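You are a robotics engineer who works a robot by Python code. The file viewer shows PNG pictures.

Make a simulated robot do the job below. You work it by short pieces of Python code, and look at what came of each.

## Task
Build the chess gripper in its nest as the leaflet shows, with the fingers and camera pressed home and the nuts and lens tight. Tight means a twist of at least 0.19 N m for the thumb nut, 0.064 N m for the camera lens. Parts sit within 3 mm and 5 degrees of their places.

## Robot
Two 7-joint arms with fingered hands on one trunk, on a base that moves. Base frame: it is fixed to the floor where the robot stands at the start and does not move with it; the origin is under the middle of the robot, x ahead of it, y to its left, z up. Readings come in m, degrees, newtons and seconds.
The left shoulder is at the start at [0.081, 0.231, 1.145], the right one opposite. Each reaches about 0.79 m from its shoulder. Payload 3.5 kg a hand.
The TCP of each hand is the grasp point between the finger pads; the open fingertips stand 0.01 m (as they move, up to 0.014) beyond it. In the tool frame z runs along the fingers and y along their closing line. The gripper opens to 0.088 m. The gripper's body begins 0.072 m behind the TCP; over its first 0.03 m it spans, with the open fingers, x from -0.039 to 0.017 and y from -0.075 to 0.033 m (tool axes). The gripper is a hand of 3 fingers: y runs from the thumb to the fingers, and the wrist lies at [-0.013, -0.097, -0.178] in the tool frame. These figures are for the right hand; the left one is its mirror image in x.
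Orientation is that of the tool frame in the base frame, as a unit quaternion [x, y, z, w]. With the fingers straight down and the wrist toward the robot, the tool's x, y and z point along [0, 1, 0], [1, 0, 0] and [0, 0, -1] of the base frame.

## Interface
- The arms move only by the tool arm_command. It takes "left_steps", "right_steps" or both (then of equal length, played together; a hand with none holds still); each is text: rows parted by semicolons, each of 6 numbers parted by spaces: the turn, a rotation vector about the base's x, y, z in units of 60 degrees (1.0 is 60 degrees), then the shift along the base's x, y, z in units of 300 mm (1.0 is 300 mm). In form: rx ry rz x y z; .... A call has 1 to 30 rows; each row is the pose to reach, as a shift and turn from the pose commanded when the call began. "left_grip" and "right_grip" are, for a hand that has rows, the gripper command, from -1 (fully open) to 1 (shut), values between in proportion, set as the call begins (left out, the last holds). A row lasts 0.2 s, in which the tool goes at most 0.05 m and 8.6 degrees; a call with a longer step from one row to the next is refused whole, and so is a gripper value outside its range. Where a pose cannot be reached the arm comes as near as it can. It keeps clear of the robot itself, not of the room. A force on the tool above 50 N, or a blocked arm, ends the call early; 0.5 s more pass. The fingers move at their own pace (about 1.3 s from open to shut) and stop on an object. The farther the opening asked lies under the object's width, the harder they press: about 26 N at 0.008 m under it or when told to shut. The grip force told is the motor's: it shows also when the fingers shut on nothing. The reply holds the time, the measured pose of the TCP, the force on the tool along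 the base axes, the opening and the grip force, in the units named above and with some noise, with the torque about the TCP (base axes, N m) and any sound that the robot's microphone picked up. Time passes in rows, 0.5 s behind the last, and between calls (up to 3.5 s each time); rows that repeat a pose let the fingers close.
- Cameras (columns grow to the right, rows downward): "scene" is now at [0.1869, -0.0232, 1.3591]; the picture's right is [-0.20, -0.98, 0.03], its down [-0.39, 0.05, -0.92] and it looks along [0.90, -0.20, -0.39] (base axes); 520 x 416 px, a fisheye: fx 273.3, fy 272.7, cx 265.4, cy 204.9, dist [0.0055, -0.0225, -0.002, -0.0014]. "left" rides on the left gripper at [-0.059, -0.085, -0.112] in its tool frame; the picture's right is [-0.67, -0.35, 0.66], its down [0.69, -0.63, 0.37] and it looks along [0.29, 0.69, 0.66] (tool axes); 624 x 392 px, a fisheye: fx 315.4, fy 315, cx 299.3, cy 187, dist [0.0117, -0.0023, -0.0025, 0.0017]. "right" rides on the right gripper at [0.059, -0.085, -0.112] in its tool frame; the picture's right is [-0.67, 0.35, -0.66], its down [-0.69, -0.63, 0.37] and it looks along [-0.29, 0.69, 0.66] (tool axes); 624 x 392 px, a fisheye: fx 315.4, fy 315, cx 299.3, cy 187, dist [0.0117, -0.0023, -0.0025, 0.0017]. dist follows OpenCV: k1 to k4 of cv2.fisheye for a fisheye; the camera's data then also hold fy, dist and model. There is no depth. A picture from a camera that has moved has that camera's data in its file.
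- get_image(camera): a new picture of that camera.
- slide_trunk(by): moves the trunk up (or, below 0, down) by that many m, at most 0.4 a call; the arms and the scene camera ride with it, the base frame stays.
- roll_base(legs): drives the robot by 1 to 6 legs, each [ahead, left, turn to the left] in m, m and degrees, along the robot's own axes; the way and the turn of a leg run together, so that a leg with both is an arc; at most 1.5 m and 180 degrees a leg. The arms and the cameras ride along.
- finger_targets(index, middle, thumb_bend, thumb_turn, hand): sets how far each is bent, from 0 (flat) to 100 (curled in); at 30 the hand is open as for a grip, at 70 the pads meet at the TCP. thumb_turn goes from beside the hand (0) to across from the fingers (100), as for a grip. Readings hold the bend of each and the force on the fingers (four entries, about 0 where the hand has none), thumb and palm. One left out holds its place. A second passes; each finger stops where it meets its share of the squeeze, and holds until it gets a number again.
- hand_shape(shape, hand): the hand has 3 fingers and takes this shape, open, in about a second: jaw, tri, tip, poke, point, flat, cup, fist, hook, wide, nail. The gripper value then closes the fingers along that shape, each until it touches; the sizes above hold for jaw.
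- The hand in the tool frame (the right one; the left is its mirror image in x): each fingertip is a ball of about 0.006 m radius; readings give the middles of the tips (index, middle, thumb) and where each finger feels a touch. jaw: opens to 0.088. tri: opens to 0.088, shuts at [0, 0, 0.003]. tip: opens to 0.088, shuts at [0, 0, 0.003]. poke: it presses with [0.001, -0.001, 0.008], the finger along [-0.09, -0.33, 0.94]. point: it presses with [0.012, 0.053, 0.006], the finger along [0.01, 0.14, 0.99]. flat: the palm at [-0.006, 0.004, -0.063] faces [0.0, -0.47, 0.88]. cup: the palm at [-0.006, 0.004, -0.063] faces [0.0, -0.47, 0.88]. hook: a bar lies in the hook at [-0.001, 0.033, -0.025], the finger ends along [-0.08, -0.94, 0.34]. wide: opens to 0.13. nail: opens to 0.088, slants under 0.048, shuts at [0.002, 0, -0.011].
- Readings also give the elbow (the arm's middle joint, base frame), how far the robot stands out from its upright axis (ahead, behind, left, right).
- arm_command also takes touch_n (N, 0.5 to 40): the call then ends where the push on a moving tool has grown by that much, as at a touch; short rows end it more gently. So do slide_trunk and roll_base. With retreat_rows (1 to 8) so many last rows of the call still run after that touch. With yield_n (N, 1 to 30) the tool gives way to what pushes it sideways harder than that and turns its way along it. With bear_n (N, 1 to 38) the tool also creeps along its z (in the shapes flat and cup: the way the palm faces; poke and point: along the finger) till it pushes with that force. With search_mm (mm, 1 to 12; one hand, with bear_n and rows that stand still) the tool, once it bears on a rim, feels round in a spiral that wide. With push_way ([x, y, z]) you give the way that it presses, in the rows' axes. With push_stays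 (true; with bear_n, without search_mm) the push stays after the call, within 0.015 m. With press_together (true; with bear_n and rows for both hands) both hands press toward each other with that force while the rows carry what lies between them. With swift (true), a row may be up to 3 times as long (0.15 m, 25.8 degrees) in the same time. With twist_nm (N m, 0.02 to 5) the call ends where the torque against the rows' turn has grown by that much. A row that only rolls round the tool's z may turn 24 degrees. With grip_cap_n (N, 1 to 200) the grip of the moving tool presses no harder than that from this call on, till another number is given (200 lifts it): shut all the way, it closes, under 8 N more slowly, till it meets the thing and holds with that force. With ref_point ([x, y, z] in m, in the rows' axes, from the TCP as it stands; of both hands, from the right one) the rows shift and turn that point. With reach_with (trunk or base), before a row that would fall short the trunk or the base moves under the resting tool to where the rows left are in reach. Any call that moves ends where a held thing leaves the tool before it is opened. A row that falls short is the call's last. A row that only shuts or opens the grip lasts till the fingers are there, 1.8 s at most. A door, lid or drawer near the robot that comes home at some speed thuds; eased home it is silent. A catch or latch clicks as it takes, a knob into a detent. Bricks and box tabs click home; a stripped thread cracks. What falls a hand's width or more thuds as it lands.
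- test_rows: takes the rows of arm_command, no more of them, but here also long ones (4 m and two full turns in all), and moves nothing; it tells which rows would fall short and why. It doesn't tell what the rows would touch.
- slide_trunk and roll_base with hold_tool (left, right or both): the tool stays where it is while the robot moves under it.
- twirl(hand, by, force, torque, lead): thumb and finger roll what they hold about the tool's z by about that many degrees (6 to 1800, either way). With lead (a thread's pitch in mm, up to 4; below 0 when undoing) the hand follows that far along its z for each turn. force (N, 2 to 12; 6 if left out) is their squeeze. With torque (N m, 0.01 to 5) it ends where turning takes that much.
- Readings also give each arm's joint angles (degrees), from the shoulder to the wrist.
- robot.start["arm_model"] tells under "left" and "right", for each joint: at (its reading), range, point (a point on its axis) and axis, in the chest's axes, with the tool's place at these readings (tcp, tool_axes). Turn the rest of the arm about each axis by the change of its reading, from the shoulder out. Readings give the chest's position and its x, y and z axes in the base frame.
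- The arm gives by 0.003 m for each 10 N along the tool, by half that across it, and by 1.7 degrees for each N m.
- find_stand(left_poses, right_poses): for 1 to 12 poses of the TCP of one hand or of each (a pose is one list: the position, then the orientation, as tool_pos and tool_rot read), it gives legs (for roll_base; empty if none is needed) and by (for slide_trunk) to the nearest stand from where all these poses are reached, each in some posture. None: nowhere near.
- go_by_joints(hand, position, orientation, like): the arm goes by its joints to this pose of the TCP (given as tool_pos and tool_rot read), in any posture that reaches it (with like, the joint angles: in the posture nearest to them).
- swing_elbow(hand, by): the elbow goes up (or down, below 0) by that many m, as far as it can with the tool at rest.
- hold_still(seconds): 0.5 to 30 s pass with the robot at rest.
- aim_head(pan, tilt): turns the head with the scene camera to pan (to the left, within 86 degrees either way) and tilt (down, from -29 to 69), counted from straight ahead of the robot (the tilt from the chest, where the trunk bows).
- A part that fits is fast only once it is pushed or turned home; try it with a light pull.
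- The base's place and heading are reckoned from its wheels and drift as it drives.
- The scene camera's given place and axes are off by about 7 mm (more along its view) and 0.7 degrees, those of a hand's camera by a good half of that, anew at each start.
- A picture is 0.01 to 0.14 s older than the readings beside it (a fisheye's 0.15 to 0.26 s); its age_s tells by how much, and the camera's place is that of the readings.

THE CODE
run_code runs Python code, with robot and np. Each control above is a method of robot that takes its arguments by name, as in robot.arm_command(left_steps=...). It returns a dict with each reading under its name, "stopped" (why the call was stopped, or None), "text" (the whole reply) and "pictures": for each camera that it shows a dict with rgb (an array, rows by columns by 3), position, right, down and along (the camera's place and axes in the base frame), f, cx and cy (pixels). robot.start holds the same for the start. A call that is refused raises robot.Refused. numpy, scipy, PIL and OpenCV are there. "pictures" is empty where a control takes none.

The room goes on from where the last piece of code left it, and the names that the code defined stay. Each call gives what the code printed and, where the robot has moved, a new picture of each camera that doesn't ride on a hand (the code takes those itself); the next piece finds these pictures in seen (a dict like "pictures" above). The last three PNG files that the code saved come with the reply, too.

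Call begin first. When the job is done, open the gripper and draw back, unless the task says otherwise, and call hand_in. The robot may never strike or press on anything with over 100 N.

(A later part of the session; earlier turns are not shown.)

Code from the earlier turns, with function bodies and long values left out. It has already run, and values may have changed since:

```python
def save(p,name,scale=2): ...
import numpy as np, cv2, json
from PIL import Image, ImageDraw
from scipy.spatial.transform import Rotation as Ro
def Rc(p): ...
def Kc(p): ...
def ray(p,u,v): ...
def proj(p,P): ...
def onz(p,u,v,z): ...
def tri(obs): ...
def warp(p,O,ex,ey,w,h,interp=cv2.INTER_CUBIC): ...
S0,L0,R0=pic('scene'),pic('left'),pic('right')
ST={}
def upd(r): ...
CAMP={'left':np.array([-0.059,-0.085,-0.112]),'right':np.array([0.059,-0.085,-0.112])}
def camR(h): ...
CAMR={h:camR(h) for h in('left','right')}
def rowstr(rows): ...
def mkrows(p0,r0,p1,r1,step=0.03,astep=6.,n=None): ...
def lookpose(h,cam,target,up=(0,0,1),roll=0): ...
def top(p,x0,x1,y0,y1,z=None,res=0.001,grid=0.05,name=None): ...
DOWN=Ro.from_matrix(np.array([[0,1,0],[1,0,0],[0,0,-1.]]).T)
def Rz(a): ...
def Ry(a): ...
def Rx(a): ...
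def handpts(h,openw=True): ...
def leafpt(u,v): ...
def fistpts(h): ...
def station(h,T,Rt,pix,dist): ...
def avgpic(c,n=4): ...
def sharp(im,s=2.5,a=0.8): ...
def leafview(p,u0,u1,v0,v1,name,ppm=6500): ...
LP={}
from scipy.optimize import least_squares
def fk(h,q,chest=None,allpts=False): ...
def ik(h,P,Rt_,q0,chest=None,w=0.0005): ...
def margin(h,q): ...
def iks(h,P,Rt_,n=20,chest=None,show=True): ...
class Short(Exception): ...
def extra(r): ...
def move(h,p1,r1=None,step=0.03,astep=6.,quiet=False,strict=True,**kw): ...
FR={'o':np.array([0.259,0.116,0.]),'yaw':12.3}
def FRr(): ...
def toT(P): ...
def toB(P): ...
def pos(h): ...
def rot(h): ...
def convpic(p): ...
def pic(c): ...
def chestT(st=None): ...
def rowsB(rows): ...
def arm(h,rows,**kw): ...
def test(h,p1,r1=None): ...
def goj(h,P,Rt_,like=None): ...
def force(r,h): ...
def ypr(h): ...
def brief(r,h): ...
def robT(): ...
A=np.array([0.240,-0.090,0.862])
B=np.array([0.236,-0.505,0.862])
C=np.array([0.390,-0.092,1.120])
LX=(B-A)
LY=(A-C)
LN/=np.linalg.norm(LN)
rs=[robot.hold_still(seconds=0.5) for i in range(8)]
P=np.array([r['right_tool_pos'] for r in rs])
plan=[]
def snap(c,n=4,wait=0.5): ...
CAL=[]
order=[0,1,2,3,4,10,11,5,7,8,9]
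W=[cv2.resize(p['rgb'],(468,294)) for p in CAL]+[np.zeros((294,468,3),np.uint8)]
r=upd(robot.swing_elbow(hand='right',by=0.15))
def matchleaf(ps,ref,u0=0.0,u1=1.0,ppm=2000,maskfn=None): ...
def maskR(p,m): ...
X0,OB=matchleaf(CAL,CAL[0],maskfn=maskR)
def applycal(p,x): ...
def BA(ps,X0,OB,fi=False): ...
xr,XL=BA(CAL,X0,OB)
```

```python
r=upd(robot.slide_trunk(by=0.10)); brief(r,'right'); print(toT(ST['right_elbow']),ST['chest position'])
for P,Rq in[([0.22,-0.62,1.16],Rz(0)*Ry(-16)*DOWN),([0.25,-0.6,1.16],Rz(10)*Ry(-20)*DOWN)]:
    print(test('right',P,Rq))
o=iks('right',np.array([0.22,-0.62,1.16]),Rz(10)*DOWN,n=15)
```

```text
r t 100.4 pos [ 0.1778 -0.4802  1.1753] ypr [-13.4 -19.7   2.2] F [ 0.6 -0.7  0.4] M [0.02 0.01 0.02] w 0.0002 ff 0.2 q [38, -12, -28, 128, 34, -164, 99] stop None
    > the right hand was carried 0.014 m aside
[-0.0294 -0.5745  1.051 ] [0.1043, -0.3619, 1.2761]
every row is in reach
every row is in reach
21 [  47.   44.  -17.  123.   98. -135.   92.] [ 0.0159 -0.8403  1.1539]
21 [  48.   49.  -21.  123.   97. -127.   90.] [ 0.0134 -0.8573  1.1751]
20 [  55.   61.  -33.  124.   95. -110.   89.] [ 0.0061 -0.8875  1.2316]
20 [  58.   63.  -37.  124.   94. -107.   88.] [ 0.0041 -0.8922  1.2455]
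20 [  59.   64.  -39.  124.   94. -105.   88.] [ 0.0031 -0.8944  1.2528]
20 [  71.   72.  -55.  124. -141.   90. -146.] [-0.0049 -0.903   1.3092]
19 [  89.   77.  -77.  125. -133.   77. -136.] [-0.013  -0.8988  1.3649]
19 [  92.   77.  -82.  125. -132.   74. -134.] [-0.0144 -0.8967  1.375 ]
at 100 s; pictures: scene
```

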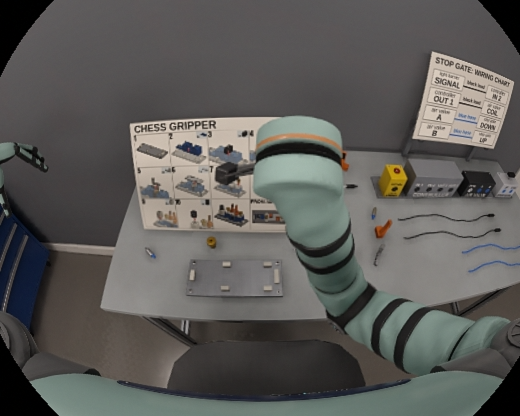

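```python
move('right',[0.22,-0.62,1.17],Rz(0)*Ry(-16)*DOWN,strict=False)
goj('right',[0.22,-0.58,1.14],Rz(15)*DOWN,[60,62,-38,120,95,-105,88])
r=upd(robot.slide_trunk(by=-0.05)); brief(r,'right')
P0=np.array([0.25,-0.52,1.07]);R0q=Rz(20)*DOWN
HY=[]
for dp,dr in[([0,0,0],Rz(0)),([0.0,0.02,0],Rz(0)),([0,-0.02,0],Rz(0)),([-0.02,0,0],Rz(0)),([0.015,0,0],Rz(0)),([0,0,0.02],Rz(0)),([0,0,-0.02],Rz(0)),([0,0,0],Rz(5)),([0,0,0],Rz(-5))]:
    move('right',P0+dp,dr*R0q,quiet=True); move('right',P0,R0q,quiet=True)
    HY.append(snap('right',3,1.0)); print(pos('right'),ypr('right'),ST['right_joint angles'],ST['chest position'])
def poseerr(ps,x,ref,XL_,X0_,**kw):
    X,O=matchleaf(ps,ref,**kw); assert np.allclose(X,X0_)
    for j,p in enumerate(ps):
        k=O[:,0]==j; I=O[k,1].astype(int); q=applycal(p,x)
        r=proj(q,XL_[I])-O[k,2:]
        s=least_squares(lambda z:(proj(applycal(q,z),XL_[I])-O[k,2:]).ravel(),np.zeros(6),x_scale=0.001,loss='soft_l1',f_scale=0.3)
        print(j,k.sum(),'mean res',np.round(r.mean(0),2),'rot',np.round(np.degrees(Rc(q)@s.x[:3]),2),'t',np.round(Rc(q)@s.x[3:]*1000,1),'rms',round(np.sqrt((s.fun**2).mean()),2))
poseerr(HY,xr,CAL[0],XL,X0,maskfn=maskR)
poseerr(CAL,xr,CAL[0],XL,X0,maskfn=maskR)
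```

```text
r t 101.9 pos [ 0.2205 -0.6202  1.1694] ypr [ -0.1 -16.4   0.4] F [-0.2  0.6 -0.3] M [-0.01  0.    0.  ] w 0.0002 ff 0.0 q [36, 17, -5, 134, 69, -148, 84] stop None
   err mm [ 0.5 -0.2 -0.6] deg 0.53
r t 103.5 pos [ 0.2209 -0.5811  1.1397] ypr [14.9  0.1 -0.2] F [-0.9 -0.5 -0.5] M [-0.02 -0.02 -0.01] w 0.0002 ff 0.0 q [60, 57, -43, 123, 89, -104, 88] stop None
r t 104.7 pos [ 0.2196 -0.5806  1.0901] ypr [14.9  0.  -0.4] F [-0.   0.4 -0.4] M [-0.01  0.01  0.01] w 0.0002 ff 0.0 q [73, 66, -57, 126, 88, -92, 90] stop None
[ 0.2495 -0.5202  1.069 ] [20.  -0.   0.4] [74.8, 53.9, -59.7, 116.0, 84.2, -90.6, 85.9] [0.1142, -0.361, 1.2268]
[ 0.2514 -0.5188  1.0699] [20.  -0.2  0.1] [74.9, 53.5, -60.1, 115.8, 83.7, -90.6, 86.0] [0.1154, -0.3601, 1.2279]
[ 0.2509 -0.5207  1.0695] [20.1  0.1 -0.5] [75.2, 53.7, -60.4, 116.0, 84.0, -91.0, 86.2] [0.1149, -0.3603, 1.2282]
[ 0.2498 -0.5184  1.0681] [19.8 -0.   0.2] [74.9, 53.5, -60.5, 116.0, 83.5, -90.6, 86.4] [0.1145, -0.3605, 1.2272]
[ 0.2498 -0.5198  1.0686] [20.1  0.2 -0.4] [75.3, 53.8, -60.7, 116.3, 84.0, -91.0, 86.5] [0.1141, -0.3604, 1.2274]
[ 0.2491 -0.5196  1.0684] [20.  -0.3  0. ] [75.0, 53.9, -60.7, 116.6, 83.3, -90.5, 86.6] [0.1141, -0.3604, 1.2274]
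[ 0.2496 -0.5202  1.0685] [20.2 -0.2 -0.3] [75.2, 53.9, -60.7, 116.2, 83.5, -90.3, 86.2] [0.1147, -0.3602, 1.2263]
[ 0.2503 -0.5212  1.0684] [20.  -0.   0.2] [75.1, 54.1, -60.7, 116.2, 83.7, -90.1, 86.2] [0.1147, -0.3602, 1.2263]
[ 0.2508 -0.5194  1.0689] [19.8 -0.1 -0.2] [75.6, 53.7, -61.0, 116.0, 83.8, -90.6, 86.7] [0.1147, -0.3601, 1.2263]
0 90 mean res [ 0.1  -0.28] rot [ 0.17 -0.07  0.09] t [-0.8 -1.4  0.9] rms 0.09
1 90 mean res [-0.61 -0.81] rot [ 0.18 -0.1   0.13] t [-0.2  0.  -0.8] rms 0.1
2 90 mean res [0.29 0.39] rot [ 0.2  -0.08  0.13] t [-0.1 -1.8 -0.4] rms 0.1
3 90 mean res [ 0.64 -0.4 ] rot [ 0.18 -0.17  0.04] t [-0.2 -1.  -0.1] rms 0.09
4 89 mean res [-0.05 -0.51] rot [ 0.19 -0.12  0.23] t [ 0.7 -0.6 -1.4] rms 0.08
5 90 mean res [0.55 0.12] rot [ 0.19 -0.14  0.04] t [ 0.2 -1.  -1.2] rms 0.09
6 90 mean res [ 0.21 -0.08] rot [ 0.16 -0.08  0.05] t [-0.2 -1.  -0.2] rms 0.09
7 90 mean res [-0.54 -0.75] rot [ 0.14 -0.01  0.12] t [-0.   0.  -0.3] rms 0.08
8 90 mean res [0.13 0.19] rot [ 0.18 -0.08  0.1 ] t [ 0.2 -1.  -1.1] rms 0.1
0 96 mean res [-0.16 -0.48] rot [-0.02 -0.01  0.08] t [ 0.8  0.4 -0.6] rms 0.1
1 90 mean res [-0.09  0.1 ] rot [ 0.15 -0.14  0.14] t [-0.4 -1.1 -0.7] rms 0.09
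2 85 mean res [-0.12  0.55] rot [ 0.26 -0.11 -0.04] t [-1.2 -2.4 -0.2] rms 0.11
3 86 mean res [ 0.36 -0.39] rot [ 0.16 -0.14 -0.11] t [-0.8 -0.1 -0.4] rms 0.14
4 89 mean res [-0.95  0.62] rot [ 0.02 -0.06 -0.3 ] t [-2.3  0.8 -0.7] rms 0.16
5 95 mean res [ 0.41 -0.75] rot [ 0.04 -0.05 -0.19] t [-1.2 -0.2  1.2] rms 0.15
6 81 mean res [ 0.6  -0.67] rot [ 0.1  -0.06  0.08] t [ 1.4 -0.2 -0.8] rms 0.12
7 84 mean res [ 0.09 -0.06] rot [-0.11 -0.21 -0.08] t [-0.9  0.5 -0.5] rms 0.08
8 84 mean res [0.96 0.85] rot [-0.07 -0.12 -0.03] t [-0.4 -0.8 -0.6] rms 0.06
9 84 mean res [0.85 0.72] rot [-0.07 -0.12 -0.03] t [-0.4 -0.7 -0.6] rms 0.08
10 84 mean res [-0.4  -0.11] rot [-0.01 -0.12  0.01] t [-0.5  0.3 -0.6] rms 0.06
11 84 mean res [-0.39  0.01] rot [-0.01 -0.09  0.01] t [-0.4  0.3 -0.5] rms 0.06
12 84 mean res [-0.38  0.02] rot [-0.01 -0.1   0.01] t [-0.5  0.3 -0.6] rms 0.06
at 126 s; pictures: scene
```

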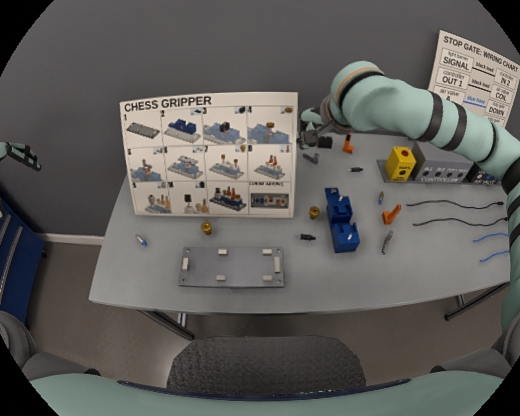

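```python
move('right',[0.20,-0.62,1.08],Rz(20)*DOWN,quiet=True)
XC={'right':xr.copy(),'left':np.zeros(6)}
def toolcam(h,x=None):
    p={'right':R0,'left':L0}[h]; q={k:p[k] for k in('f','fy','cx','cy','dist')}
    q['position']=CAMP[h].copy(); q['right'],q['down'],q['along']=CAMR[h].T
    return applycal(q,XC[h] if x is None else x)
def crop(p,u0,v0,w,h,s=4,marks=()):
    im=Image.fromarray(p['rgb']).crop((u0,v0,u0+w,v0+h)).resize((w*s,h*s),Image.BICUBIC)
    d=ImageDraw.Draw(im)
    for (u,v,r,c) in marks:
        x=(u-u0+.5)*s;y=(v-v0+.5)*s; d.ellipse([x-r*s,y-r*s,x+r*s,y+r*s],outline=c)
    return im
def sheet(ims,cols,name):
    w=max(i.width for i in ims);h=max(i.height for i in ims);rows=(len(ims)+cols-1)//cols
    S=Image.new('RGB',(w*cols,h*rows))
    for k,i in enumerate(ims): S.paste(i,((k%cols)*w,(k//cols)*h))
    S.save(name)
def tipmarks(h,tips):
    m=[]
    for x,c in[(np.zeros(6),'red'),(XC[h],'yellow')]:
        q=toolcam(h,x)
        for t in tips:
            u,v=proj(q,t); m.append((u,v,315*0.006/np.linalg.norm(np.array(t)-q['position']),c))
    return m
def grip(h,g,**kw):
    return arm(h,[np.zeros(6)]*2,grip=g,**kw)
FT=[];ims=[]
for sh,g in[('jaw',-1),('jaw',0),('jaw',0.7),('tip',-1),('tip',0),('tip',0.7),('nail',0),('nail',0.7),('tri',0.5)]:
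    if ST['right_shape']!=sh: upd(robot.hand_shape(shape=sh,hand='right'))
    grip('right',g); p=snap('right',2); FT.append((sh,g,p,ST['right_fingertips']))
    print(sh,g,ST['right_gripper_width'],ST['right_fingertips'],ST['right_bend'])
    ims.append(crop(p,200,130,170,240,3,tipmarks('right',ST['right_fingertips'])))
sheet(ims[:6],3,'a.png'); sheet(ims[6:],3,'b.png')
```

```text
jaw -1 0.0823 [[0.0047, 0.0483, 0.0027], [-0.0104, 0.0505, 0.0026], [0.0007, -0.0499, 0.0006]] [31.0, 30.0, 33.0, 97.0]
jaw 0 0.0437 [[0.0052, 0.028, 0.0034], [-0.0087, 0.028, 0.0028], [-0.0001, -0.0277, 0.002]] [50.0, 50.0, 50.0, 100.0]
jaw 0.7 0.0134 [[0.0055, 0.0118, 0.0042], [-0.0096, 0.0133, 0.003], [-0.0006, -0.0144, 0.0017]] [64.0, 64.0, 64.0, 100.0]
tip -1 0.0806 [[0.0001, 0.048, 0.0024], [-0.008, -0.0033, -0.0405], [0.0004, -0.05, 0.0009]] [31.0, 93.0, 35.0, 98.0]
tip 0 0.0435 [[0.0003, 0.0284, 0.0041], [-0.008, -0.0029, -0.039], [0.0, -0.0289, 0.0015]] [50.0, 93.0, 51.0, 100.0]
tip 0.7 0.0131 [[0.0001, 0.012, 0.0033], [-0.0076, -0.003, -0.039], [0.0, -0.014, 0.0031]] [64.0, 93.0, 65.0, 100.0]
nail 0 0.044 [[0.0004, 0.028, -0.0113], [-0.0069, -0.0031, -0.0405], [0.0, -0.0293, -0.0129]] [57.0, 93.0, 38.0, 100.0]
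nail 0.7 0.0118 [[0.0028, 0.0128, -0.0091], [-0.0072, -0.003, -0.0381], [0.0024, -0.0127, -0.0118]] [72.0, 93.0, 50.0, 100.0]
tri 0.5 0.0195 [[0.0087, 0.0171, 0.0046], [-0.0069, 0.0171, 0.0035], [-0.001, -0.0182, 0.0026]] [59.0, 59.0, 61.0, 100.0]
at 149 s; pictures: scene, a.png, b.png
```

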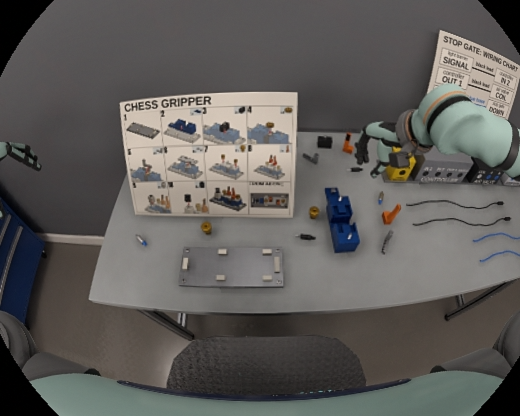

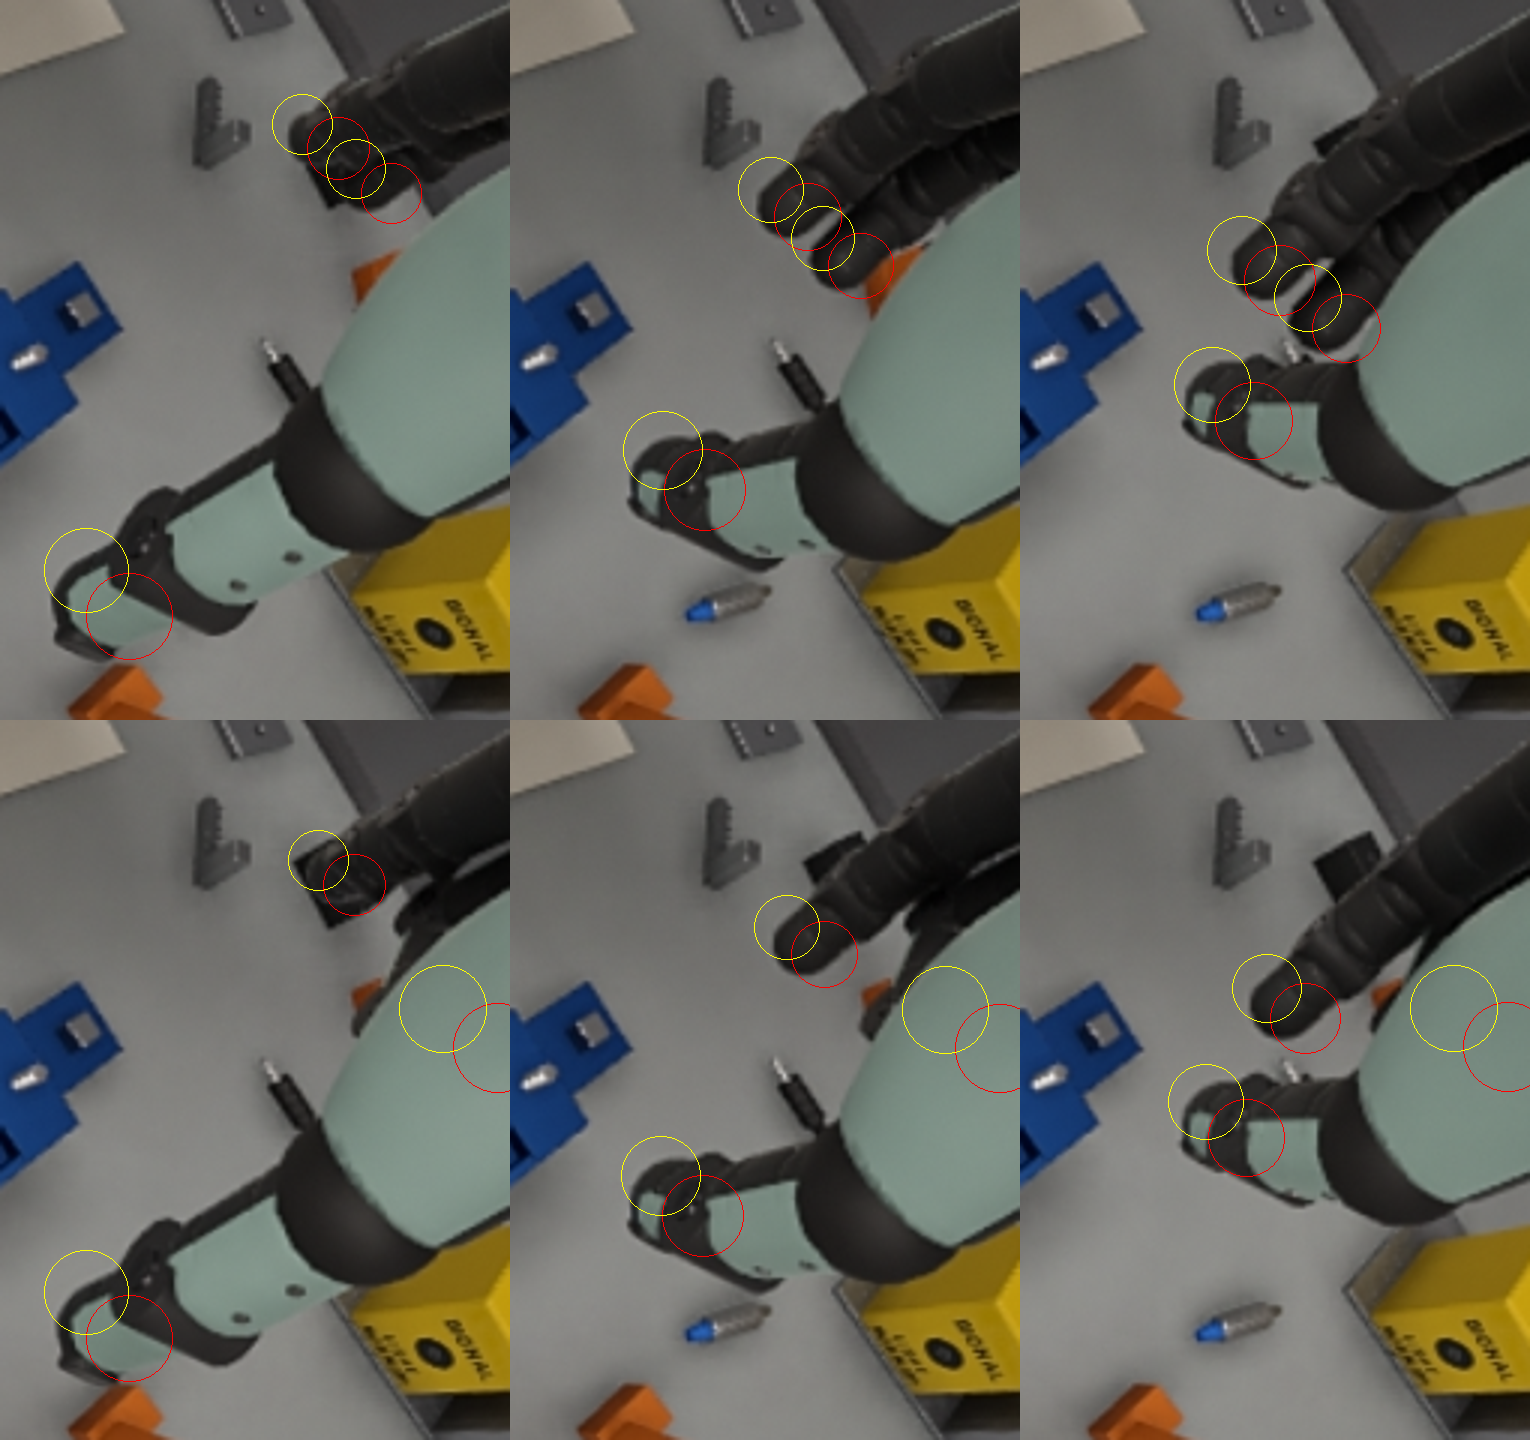

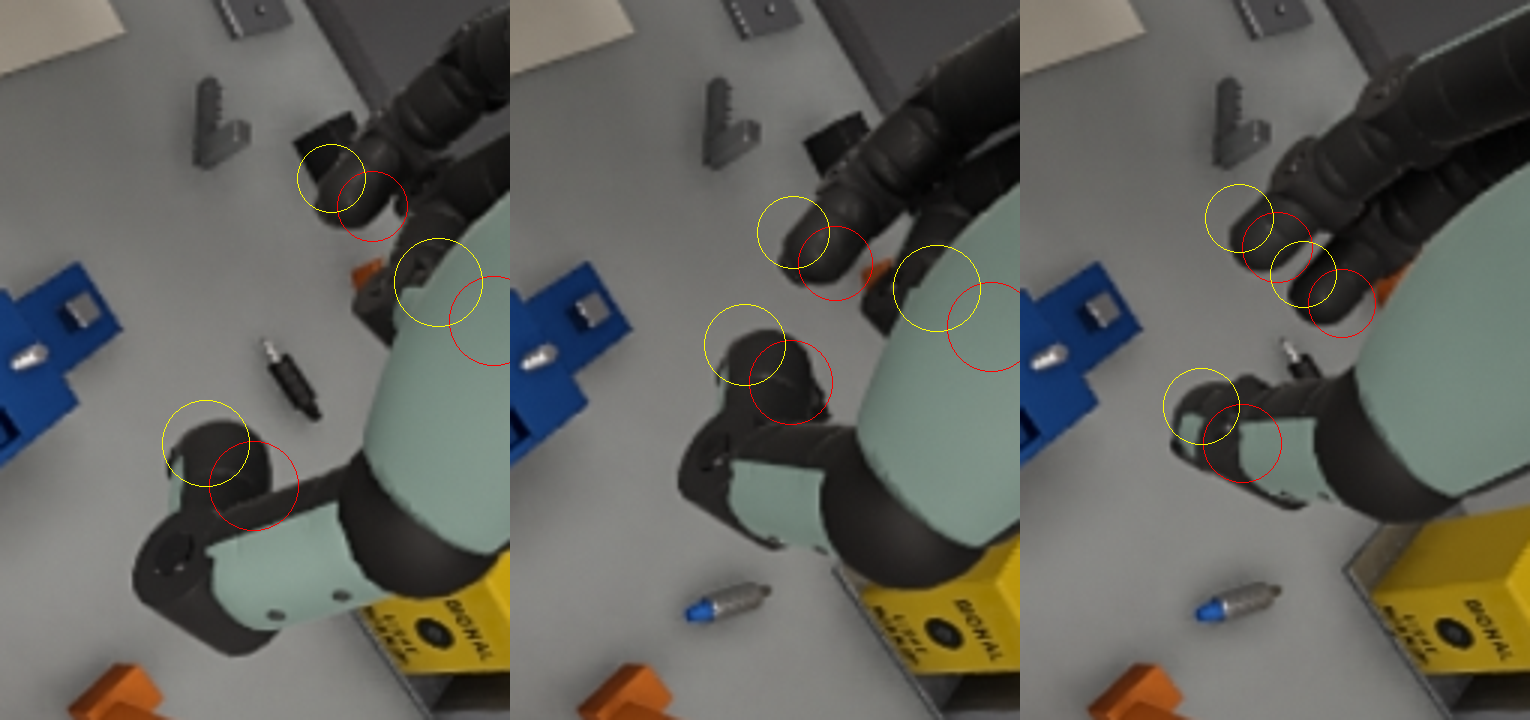

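```python
def avgpic(c,n=4):
    ps=[pic(c) for i in range(n)]
    p=dict(ps[-1]); p['rgb']=np.clip(np.mean([q['rgb'].astype(float) for q in ps],0)+0.5,0,255).astype(np.uint8)
    p['cam']=c; p['st']=dict(ST); p['FR']=dict(FR)
    if c!='scene':
        p['tool_pos']=pos(c); p['tool_rot']=Ro.from_matrix(Rc(p)@CAMR[c].T)
    return p
tipobs=[(1,0,279,205),(1,1,334,258),(1,2,159,476),(2,0,246,266),(2,1,304,317),(2,2,202,400),(4,0,296,225),(4,2,157,479),(5,0,265,286),(5,2,199,398),(6,0,350,194),(6,2,226,464),(7,0,304,251),(7,2,260,372),(8,0,242,238),(8,1,301,292),(8,2,190,422)]
TP=np.array([FT[k][3][i] for k,i,u,v in tipobs]);TU=np.array([[u/3-.5+200,v/3-.5+130] for k,i,u,v in tipobs])
def BA2(h,ps,X0,OB,TP,TU,stip=1.5,st=0.0008,sr=0.1):
    J=OB[:,0].astype(int);I=OB[:,1].astype(int);n=len(ps)
    from scipy.sparse import lil_matrix
    def f(z):
        X=X0+z[6+6*n:].reshape(-1,3); r=np.zeros((len(OB),2)); E=z[6:6+6*n].reshape(n,6)
        for j,p in enumerate(ps):
            q=applycal(applycal(p,z[:6]),E[j]); k=J==j; r[k]=proj(q,X[I[k]])-OB[k,2:]
        r=r/0.15; r=r/np.sqrt(1+0.25*np.abs(r))
        return np.r_[r.ravel(),(proj(toolcam(h,z[:6]),TP)-TU).ravel()/stip,(E/np.r_[[np.radians(sr)]*3,[st]*3]).ravel(),z[6+6*n:]/0.02,z[:3]/np.radians(0.4),z[3:6]/0.004]
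    s=least_squares(f,np.zeros(6+6*n+X0.size),x_scale=0.001,max_nfev=15)
    cov=np.linalg.inv(s.jac.T@s.jac);sd=np.sqrt(np.diag(cov))[:6]
    print('rot deg',np.degrees(s.x[:3]),'t mm',s.x[3:6]*1000,'sd',np.degrees(sd[:3]),sd[3:]*1000)
    E=s.x[6:6+6*n].reshape(n,6);print('view err rms',np.degrees(E[:,:3].std(0)),E[:,3:].std(0)*1000)
    if len(TP): print('tip res',np.round(proj(toolcam(h,s.x[:6]),TP)-TU,1).tolist())
    return s.x[:6],X0+s.x[6+6*n:].reshape(-1,3)
PS=CAL[:9]+[CAL[10]]+HY[:3]
X0,OB=matchleaf(PS,CAL[0],maskfn=maskR)
x1,_=BA2('right',PS,X0,OB,TP,TU,stip=1e3)
x2,XL=BA2('right',PS,X0,OB,TP,TU)
c=XL.mean(0);u,s,vt=np.linalg.svd(XL-c);print(vt[2],s/np.sqrt(len(XL)),((XL-X0)@LN).mean())
```

```text
rot deg [0.1534 0.2795 0.1287] t mm [2.837  2.4871 1.2308] sd [0.0929 0.0922 0.0919] [1.0004 0.7953 1.9516]
view err rms [0.0451 0.0422 0.0354] [0.7182 0.5352 0.5534]
tip res [[-0.5, 0.3], [-1.0, -0.7], [3.7, 0.9], [-2.5, 1.1], [0.8, 0.3], [2.8, 3.3], [-0.6, -0.3], [3.7, 1.9], [-0.2, 0.5], [1.4, 3.1], [0.7, 0.3], [0.6, 3.3], [-0.1, -0.0], [-1.1, -0.6], [-2.0, -0.6], [0.2, 0.4], [2.9, 3.4]]
rot deg [0.1965 0.2172 0.0607] t mm [3.3103 2.9068 0.2066] sd [0.0913 0.09   0.0874] [0.2922 0.343  0.981 ]
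view err rms [0.0478 0.0386 0.0407] [0.7071 0.5445 0.5507]
tip res [[-1.0, -0.3], [-1.6, -1.4], [3.1, -0.5], [-3.0, 0.2], [0.2, -0.6], [2.2, 2.1], [-1.2, -1.0], [3.1, 0.4], [-0.8, -0.3], [0.8, 1.9], [0.0, -0.3], [-0.2, 1.7], [-0.8, -0.8], [-1.9, -1.9], [-2.4, -1.4], [-0.4, -0.4], [2.3, 2.1]]
[ 0.8659 -0.0165 -0.5   ] [0.0788 0.0546 0.0001] -0.006493547557338425
at 149 s; pictures: none, as the robot has not moved
```

```python
XC['right']=x2.copy()
def cal(p): 
    return applycal(p,XC[p['cam']]) if p['cam'] in XC else p
for p in CAL+HY+list(LP.values()): p['cam']='right'
n=-vt[2] if vt[2][2]<0 else vt[2]
LN=n.copy(); LEX=np.cross([0,0,1],LN);LEX/=np.linalg.norm(LEX)
if LEX[1]>0: LEX=-LEX
LEY=np.cross(LEX,LN); LEY*=-np.sign(LEY[2])
LO=C-LN*((C-c)@LN)-0.015*LEX-0.015*LEY
LW,LH,LR=900,660,0.0005
def handmask(p,kind=None):
    m=np.full(p['rgb'].shape[:2],255,np.uint8); m[:3]=0;m[-3:]=0;m[:,:3]=0;m[:,-3:]=0
    if p['cam']=='scene': return m
    mm=np.zeros_like(m)
    cv2.fillPoly(mm,[np.array([[275,165],[300,150],[385,110],[624,110],[624,392],[470,392],[440,270],[330,320],[240,365],[205,340],[225,280],[250,205]])],255)
    if p['cam']=='left': mm=np.roll(mm[:,::-1],-25,1); mm[:,-25:]=0
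    m[mm>0]=0
    return m
def rectleaf(p):
    g=cv2.cvtColor(warp(p,LO,LEX*LR,LEY*LR,LW,LH),cv2.COLOR_RGB2GRAY).astype(np.float32)
    q=dict(p);q['rgb']=p.get('mask',handmask(p)); m=warp(q,LO,LEX*LR,LEY*LR,LW,LH,cv2.INTER_NEAREST)>0
    gx,gy=np.meshgrid(np.arange(LW),np.arange(LH)); P=LO+gx[...,None]*LEX*LR+gy[...,None]*LEY*LR
    d=P-p['position']; dist=np.linalg.norm(d,axis=-1); cs=np.abs(d@LN)/dist
    res=dist/p['f']/np.maximum(cs,0.05)
    m&=(d@p['along']>0.2*dist)
    return g,m,res
MOS={'g':np.zeros((LH,LW),np.float32),'w':np.zeros((LH,LW),np.float32)}
def addmos(p):
    g,m,res=rectleaf(p); w=cv2.GaussianBlur(cv2.erode(m.astype(np.uint8),np.ones((25,25))).astype(np.float32),(0,0),5)*m*(0.0007/res)**4
    g=g/np.percentile(g[m],75)*200
    MOS['g']+=g*w;MOS['w']+=w
    G=(MOS['g']/np.maximum(MOS['w'],1e-9)).astype(np.float32); MOS['G']=G
    ok=(MOS['w']>0.003).astype(np.uint8); ok[:45]=0;ok[-48:]=0;ok[:,:40]=0;ok[:,-50:]=0
    MOS['pts']=cv2.goodFeaturesToTrack(cv2.GaussianBlur(G,(0,0),2),400,0.01,18,mask=cv2.erode(ok,np.ones((39,39))),blockSize=13)[:,0].astype(int)
def leafobs(p,S=10,thr=0.85,rad=18):
    g,m,res=rectleaf(p); g=cv2.GaussianBlur(g,(0,0),1.6)
    sb=1.6 if p['cam']=='right' else 2.6
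    g0=cv2.GaussianBlur(MOS['G'],(0,0),sb)
    g=cv2.copyMakeBorder(g,S,S,S,S,cv2.BORDER_REPLICATE); m=np.pad(m,S); X=[];U=[]
    for x,y in MOS['pts']:
        if not m[y+S,x+S] or res[y,x]>0.0035: continue
        T=g0[y-rad:y+rad+1,x-rad:x+rad+1]; Wn=g[y-rad:y+rad+2*S+1,x-rad:x+rad+2*S+1]
        c=cv2.matchTemplate(Wn,T,cv2.TM_CCOEFF_NORMED); _,mx,_,(a,b)=cv2.minMaxLoc(c)
        if mx<thr or min(a,b)<1 or max(a,b)>2*S-1: continue
        if not m[y-rad+b:y+rad+b+1,x-rad+a:x+rad+a+1].all(): continue
        dx=(c[b,a-1]-c[b,a+1])/(2*(c[b,a-1]-2*c[b,a]+c[b,a+1])); dy=(c[b-1,a]-c[b+1,a])/(2*(c[b-1,a]-2*c[b,a]+c[b+1,a]))
        X.append(LO+x*LEX*LR+y*LEY*LR); U.append(proj(p,LO+(x+a-S+dx)*LEX*LR+(y+b-S+dy)*LEY*LR))
    return np.array(X).reshape(-1,3),np.array(U).reshape(-1,2)
def pnp(p,X,U,st=0.001,sr=0.12,sp=0.25):
    def f(z):
        r=(proj(applycal(p,z),X)-U).ravel()/sp; r=r/np.sqrt(1+0.25*r**2)**0.8
        return np.r_[r,z[:3]/np.radians(sr),z[3:]/st]
    s=least_squares(f,np.zeros(6),x_scale=0.001); return s.x,np.median(np.abs(proj(applycal(p,s.x),X)-U))
def locleaf(p,S=10,st=0.001,sr=0.12,verbose=True):
    q=p
    for it in range(2):
        X,U=leafobs(q,S if it==0 else 5)
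        if len(X)<5:
            if verbose: print('loc: few',len(X))
            return q
        z,e=pnp(p,X,U,st,sr); q=applycal(p,z)
    if verbose: print('loc n',len(X),'med',round(e,2),'rot',np.round(np.degrees(Rc(p)@z[:3]),2),'t',np.round(Rc(p)@z[3:]*1000,1))
    return q
# seed with the bundle's own solution
k=OB[:,0]==0; p=cal(PS[0]); p['mask']=maskR(p,np.full((392,624),255,np.uint8))
z,e=pnp(p,XL[OB[k,1].astype(int)],OB[k,2:]); addmos(applycal(p,z))
for p in [PS[6],PS[7],PS[5],PS[4]]:
    p=cal(p); p['mask']=maskR(p,np.full((392,624),255,np.uint8)); addmos(locleaf(p))
for k in 'adbc':
    p=cal(convpic(LP[k])); p['mask']=maskR(p,np.full((392,624),255,np.uint8)); p['mask'][:3]=0;p['mask'][:,:3]=0
    addmos(locleaf(p,S=30,st=0.02,sr=2))
im=cv2.cvtColor(np.clip(MOS['G'],0,255).astype(np.uint8),cv2.COLOR_GRAY2RGB)
for x,y in MOS['pts']: cv2.circle(im,(int(x),int(y)),2,(255,0,0),-1)
Image.fromarray(im).save('a.png')
```

```text
loc n 123 med 0.03 rot [0.09 0.   0.06] t [ 0.7 -0.4  0.6]
loc n 123 med 0.02 rot [-0.   -0.07  0.03] t [-0.3 -1.   0.8]
loc n 154 med 0.03 rot [ 0.04  0.06 -0.01] t [-0.2  0.2  1.1]
loc n 179 med 0.03 rot [ 0.01  0.06 -0.07] t [-0.5  0.6 -0.6]
loc n 129 med 0.03 rot [-0.01  0.06  0.15] t [ 0.7  2.  -0.4]
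loc n 102 med 0.03 rot [ 0.06 -0.01  0.03] t [ 1.4  3.  -0.2]
loc n 164 med 0.06 rot [0.02 0.04 0.24] t [-0.1  1.3  0.1]
loc n 151 med 0.05 rot [0.1  0.04 0.2 ] t [ 0.5  1.2 -0.6]
at 149 s; pictures: a.png
```

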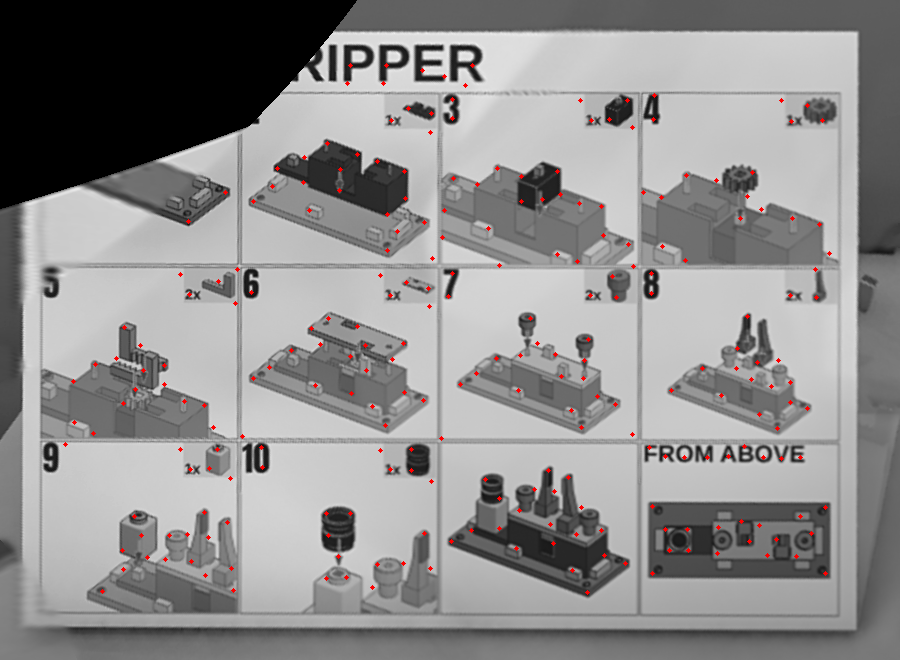

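```python
upd(robot.hand_shape(shape='fist',hand='right'))
def look(h,T,Rq,pix=(150,200),dist=0.18,zmin=0.98,n=4,loc=True,go=True):
    t,d=station(h,np.array(T,float),Rq,pix,dist)
    if t[2]<zmin: t=t-d*((zmin-t[2])/-d[2])
    if not go: return t
    move(h,t,Rq,quiet=True,step=0.025,astep=5)
    p=cal(snap(h,n,0.6))
    return locleaf(p) if loc else p
def view(p,T,size=0.1,npx=900,up=None):
    # virtual pinhole view centred on T, upright
    T=np.array(T,float); z=T-p['position']; z/=np.linalg.norm(z)
    up=np.array([0,0,1.]) if up is None else np.array(up,float)
    x=np.cross(z,up);x/=np.linalg.norm(x);y=np.cross(z,x)
    sw,shh=(size,size) if np.isscalar(size) else size
    r=sw/npx; hh=int(shh/r); O=T-x*r*npx/2-y*r*hh/2
    im=Image.fromarray(warp(p,O,x*r,y*r,npx,hh,cv2.INTER_CUBIC))
    cam=p['position']; D=(T-cam)@z
    def P2(P):
        d=np.asarray(P,float)-cam; Q=cam+d*(D/(d@z))[...,None]-O; return np.stack([Q@x/r,Q@y/r],-1)
    def pix(a,b): return proj(p,O+x*r*a+y*r*b)
    im.P2=P2; im.pix=pix; return im
def gam(im,g=0.6):
    a=(255*(np.asarray(im)/255.)**g).astype(np.uint8); o=Image.fromarray(a)
    for k in('P2','pix'):
        if hasattr(im,k): setattr(o,k,getattr(im,k))
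    return o
BV=[]
for T,Rq,pix in[([0.225,-0.615,0.90],Rz(0)*DOWN,(130,200)),([0.235,-0.615,0.90],Rz(35)*Ry(-10)*DOWN,(150,150)),([0.24,-0.615,0.90],Rz(10)*Ry(10)*Rx(-10)*DOWN,(130,200))]:
    print(look('right',T,Rq,pix,0.17,go=False))
    BV.append(look('right',T,Rq,pix,0.17))
for p,nm in zip(BV,'abc'): gam(view(p,[0.24,-0.615,0.89],0.24,1100)).save(nm+'.png')
```

```text
[ 0.2273 -0.6886  0.98  ]
loc n 10 med 0.03 rot [ 0.1  -0.02  0.02] t [-0.1  0.8  0.8]
[ 0.2411 -0.7203  0.98  ]
loc n 12 med 0.05 rot [ 0.03  0.01 -0.03] t [ 0.1 -0.1 -0.2]
[ 0.2705 -0.67    0.98  ]
loc: few 1
at 158 s; pictures: scene, a.png, b.png, c.png
```

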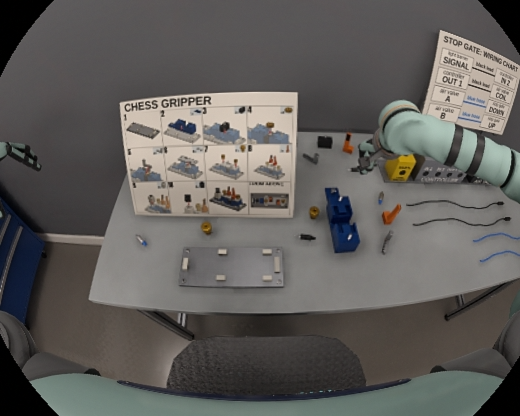

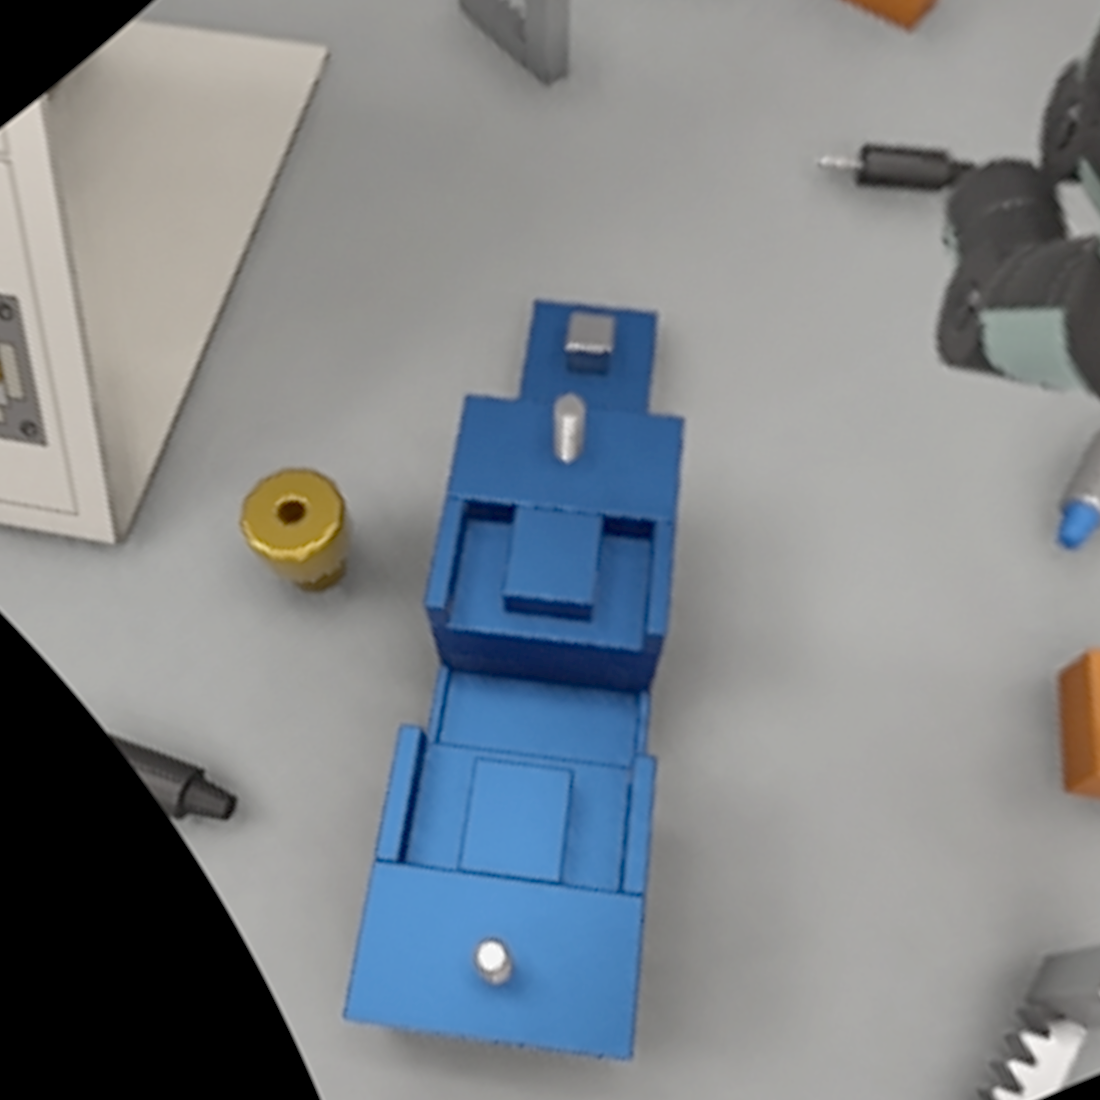

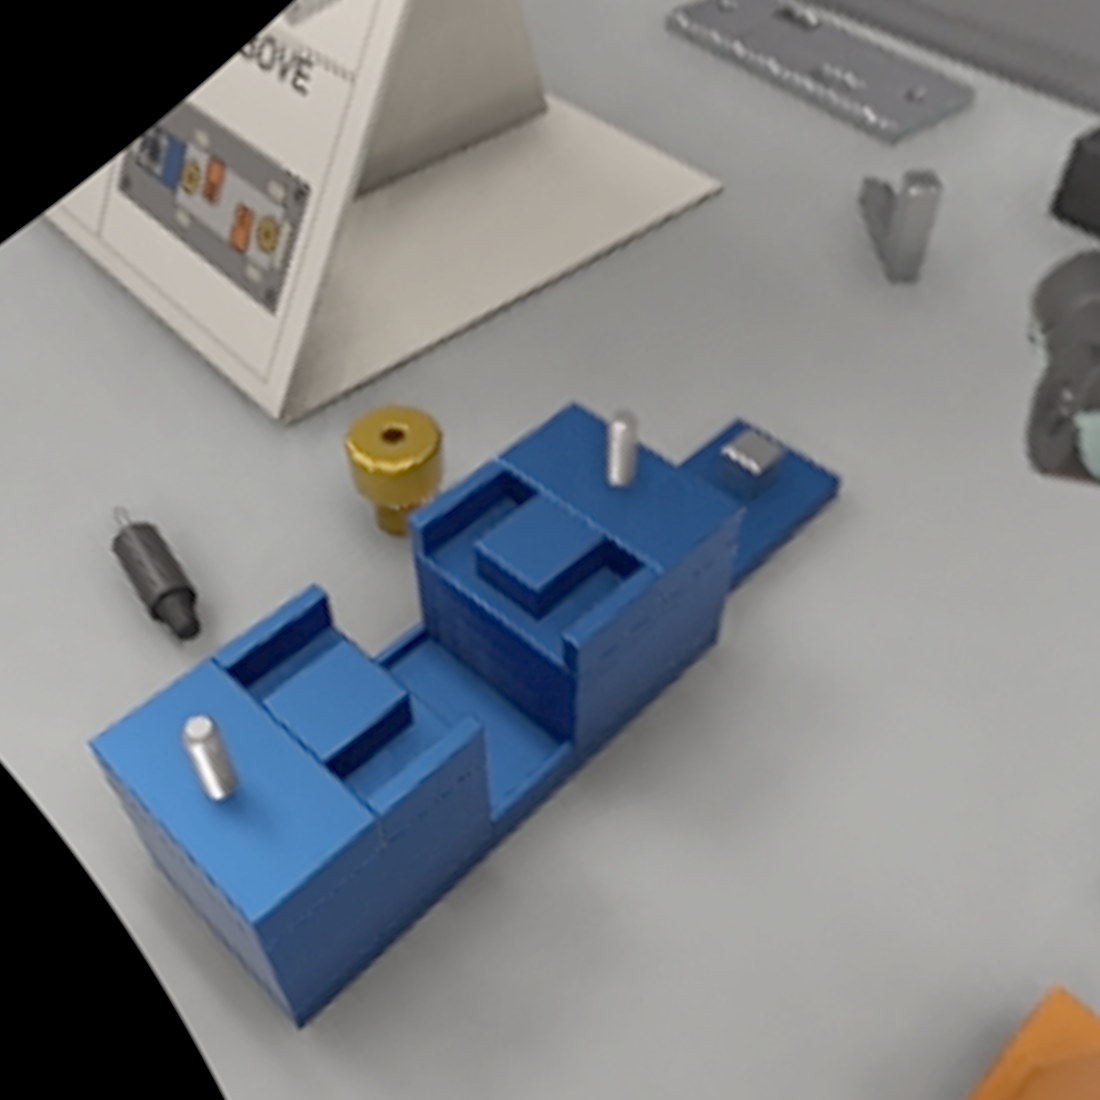

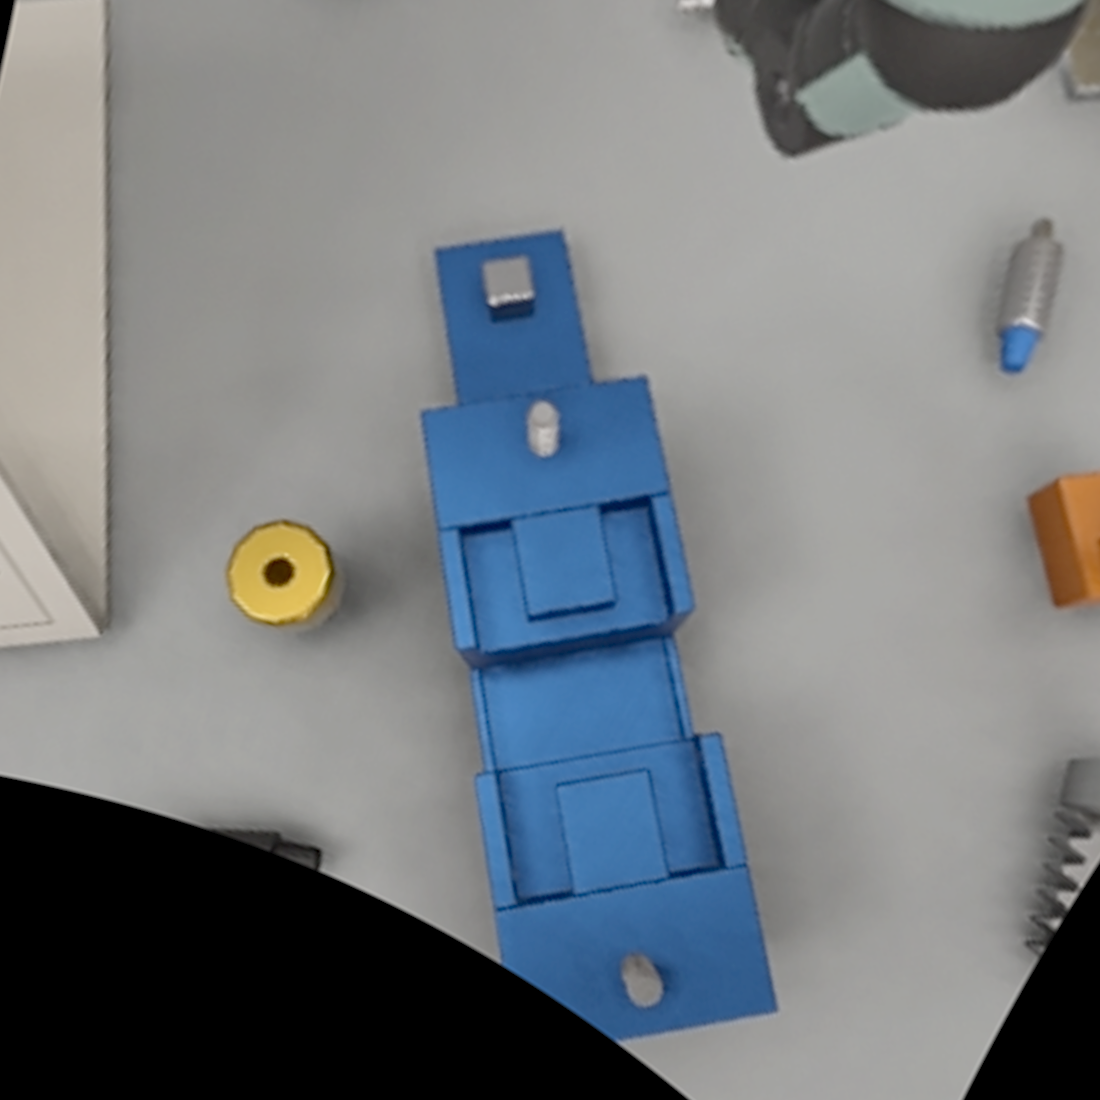

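```python
IM=[view(p,[0.24,-0.615,0.89],0.24,1100) for p in BV]
def t3(name,*pts,ims=None,ps=None):
    ims=IM if ims is None else ims; ps=BV if ps is None else ps
    obs=[(p,*im.pix(*xy)) for p,im,xy in zip(ps,ims,pts) if xy is not None]
    X,e=tri(obs); print(name,X,np.round(np.abs(e).max(),1)); return X
BP={}
BP['nl']=t3('near left top',(344,1018),(89,744),None)
BP['nr']=t3('near right top',(633,1058),(256,922),(777,1010))
BP['fl']=t3('far left top',(466,395),(575,403),(420,410))
BP['fr']=t3('far right top',(684,418),(747,510),(647,376))
BP['tl']=t3('tongue l',(535,300),(739,419),(435,249))
BP['tr']=t3('tongue r',(658,312),(840,481),(563,230))
BP['s1']=t3('slot near left',(401,726),(315,585),(475,774))
BP['s2']=t3('slot near right',(655,757),(484,728),(721,733))
BP['s3']=t3('slot far left',(426,607),(409,519),(456,650))
BP['s4']=t3('slot far right',(667,634),(575,647),(694,609))
BP['c1']=t3('chan near left end',(377,861),(213,659),(497,908))
BP['c2']=t3('chan far right end',(672,521),(660,574),(668,492))
BP['i1']=t3('island far l',(504,595),(475,547),(526,613))
BP['i2']=t3('island far r',(594,604),(540,590),(614,600))
BP['i3']=t3('island near l',(476,759),(345,644),(556,783))
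BP['i4']=t3('island near r',(573,770),(411,696),(650,770))
BP['st1']=t3('stud near',(491,957),(199,727),(645,988))
BP['st2']=t3('stud far',(569,406),(623,420),(543,415))
BP['peg']=t3('peg',(590,331),(755,446),(508,277))
BP['f1']=t3('chan floor far l',(446,624),(424,557),(479,652))
BP['lip']=t3('lip',(650,692),(574,741),(676,638))
BP['nut']=t3('nut',(292,511),(394,434),(279,571))
print(onz(BV[1],*IM[1].pix(302,1027),0.86), BP['nr'])
o=(BP['nl']+BP['nr']+BP['fl']+BP['fr'])/4; e=(BP['nl']+BP['nr']-BP['fl']-BP['fr']);yawb=np.degrees(np.arctan2(e[1],e[0]));print(o,yawb)
for k in BP: print(k,np.round(Rz(-yawb).apply(BP[k]-o)*1000,1))
```

```text
near left top [ 0.1421 -0.5958  0.8975] 0.0
near right top [ 0.1445 -0.6458  0.8989] 0.4
far left top [ 0.2724 -0.5903  0.8972] 1.0
far right top [ 0.2748 -0.6404  0.8965] 0.8
tongue l [ 0.3347 -0.5949  0.8567] 0.8
tongue r [ 0.3358 -0.6302  0.8569] 1.0
slot near left [ 0.1942 -0.5938  0.8977] 0.8
slot near right [ 0.1961 -0.6434  0.8982] 0.9
slot far left [ 0.2195 -0.5929  0.8979] 0.4
slot far right [ 0.2214 -0.6422  0.8985] 1.1
chan near left end [ 0.1688 -0.5954  0.8978] 0.5
chan far right end [ 0.2472 -0.6406  0.898 ] 1.0
island far l [ 0.2253 -0.6079  0.8967] 0.8
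island far r [ 0.2259 -0.6266  0.8979] 0.3
island near l [ 0.1903 -0.6094  0.8966] 1.2
island near r [ 0.191  -0.6284  0.8979] 0.8
stud near [ 0.1548 -0.6204  0.9167] 0.6
stud far [ 0.2609 -0.6158  0.9155] 1.1
peg [ 0.3163 -0.6133  0.8703] 1.0
chan floor far l [ 0.2197 -0.5966  0.8888] 0.7
lip [ 0.2204 -0.6424  0.8655] 1.0
nut [ 0.2448 -0.5534  0.8804] 0.5
[ 0.1437 -0.6491  0.86  ] [ 0.1445 -0.6458  0.8989]
[ 0.2084 -0.6181  0.8975] -177.6034828383584
nl [ 65.3 -25.   -0. ]
nr [65.1 25.   1.3]
fl [-65.1 -25.1  -0.3]
fr [-65.4  25.1  -1. ]
tl [-127.2  -17.9  -40.8]
tr [-126.7   17.5  -40.7]
s1 [ 13.2 -24.8   0.2]
s2 [13.3 24.8  0.7]
s3 [-12.1 -24.7   0.4]
s4 [-11.9  24.7   1. ]
c1 [ 38.7 -24.3   0.3]
c2 [-37.8  24.1   0.5]
i1 [-17.2  -9.4  -0.9]
i2 [-17.1   9.2   0.4]
i3 [17.7 -9.4 -0.9]
i4 [17.9  9.6  0.4]
st1 [53.6  0.1 19.2]
st2 [-52.6  -0.1  18. ]
peg [-108.    -0.2  -27.2]
f1 [-12.2 -21.   -8.7]
lip [-10.9  24.8 -32. ]
nut [-39.  -63.1 -17.1]
at 158 s; pictures: none, as the robot has not moved
```

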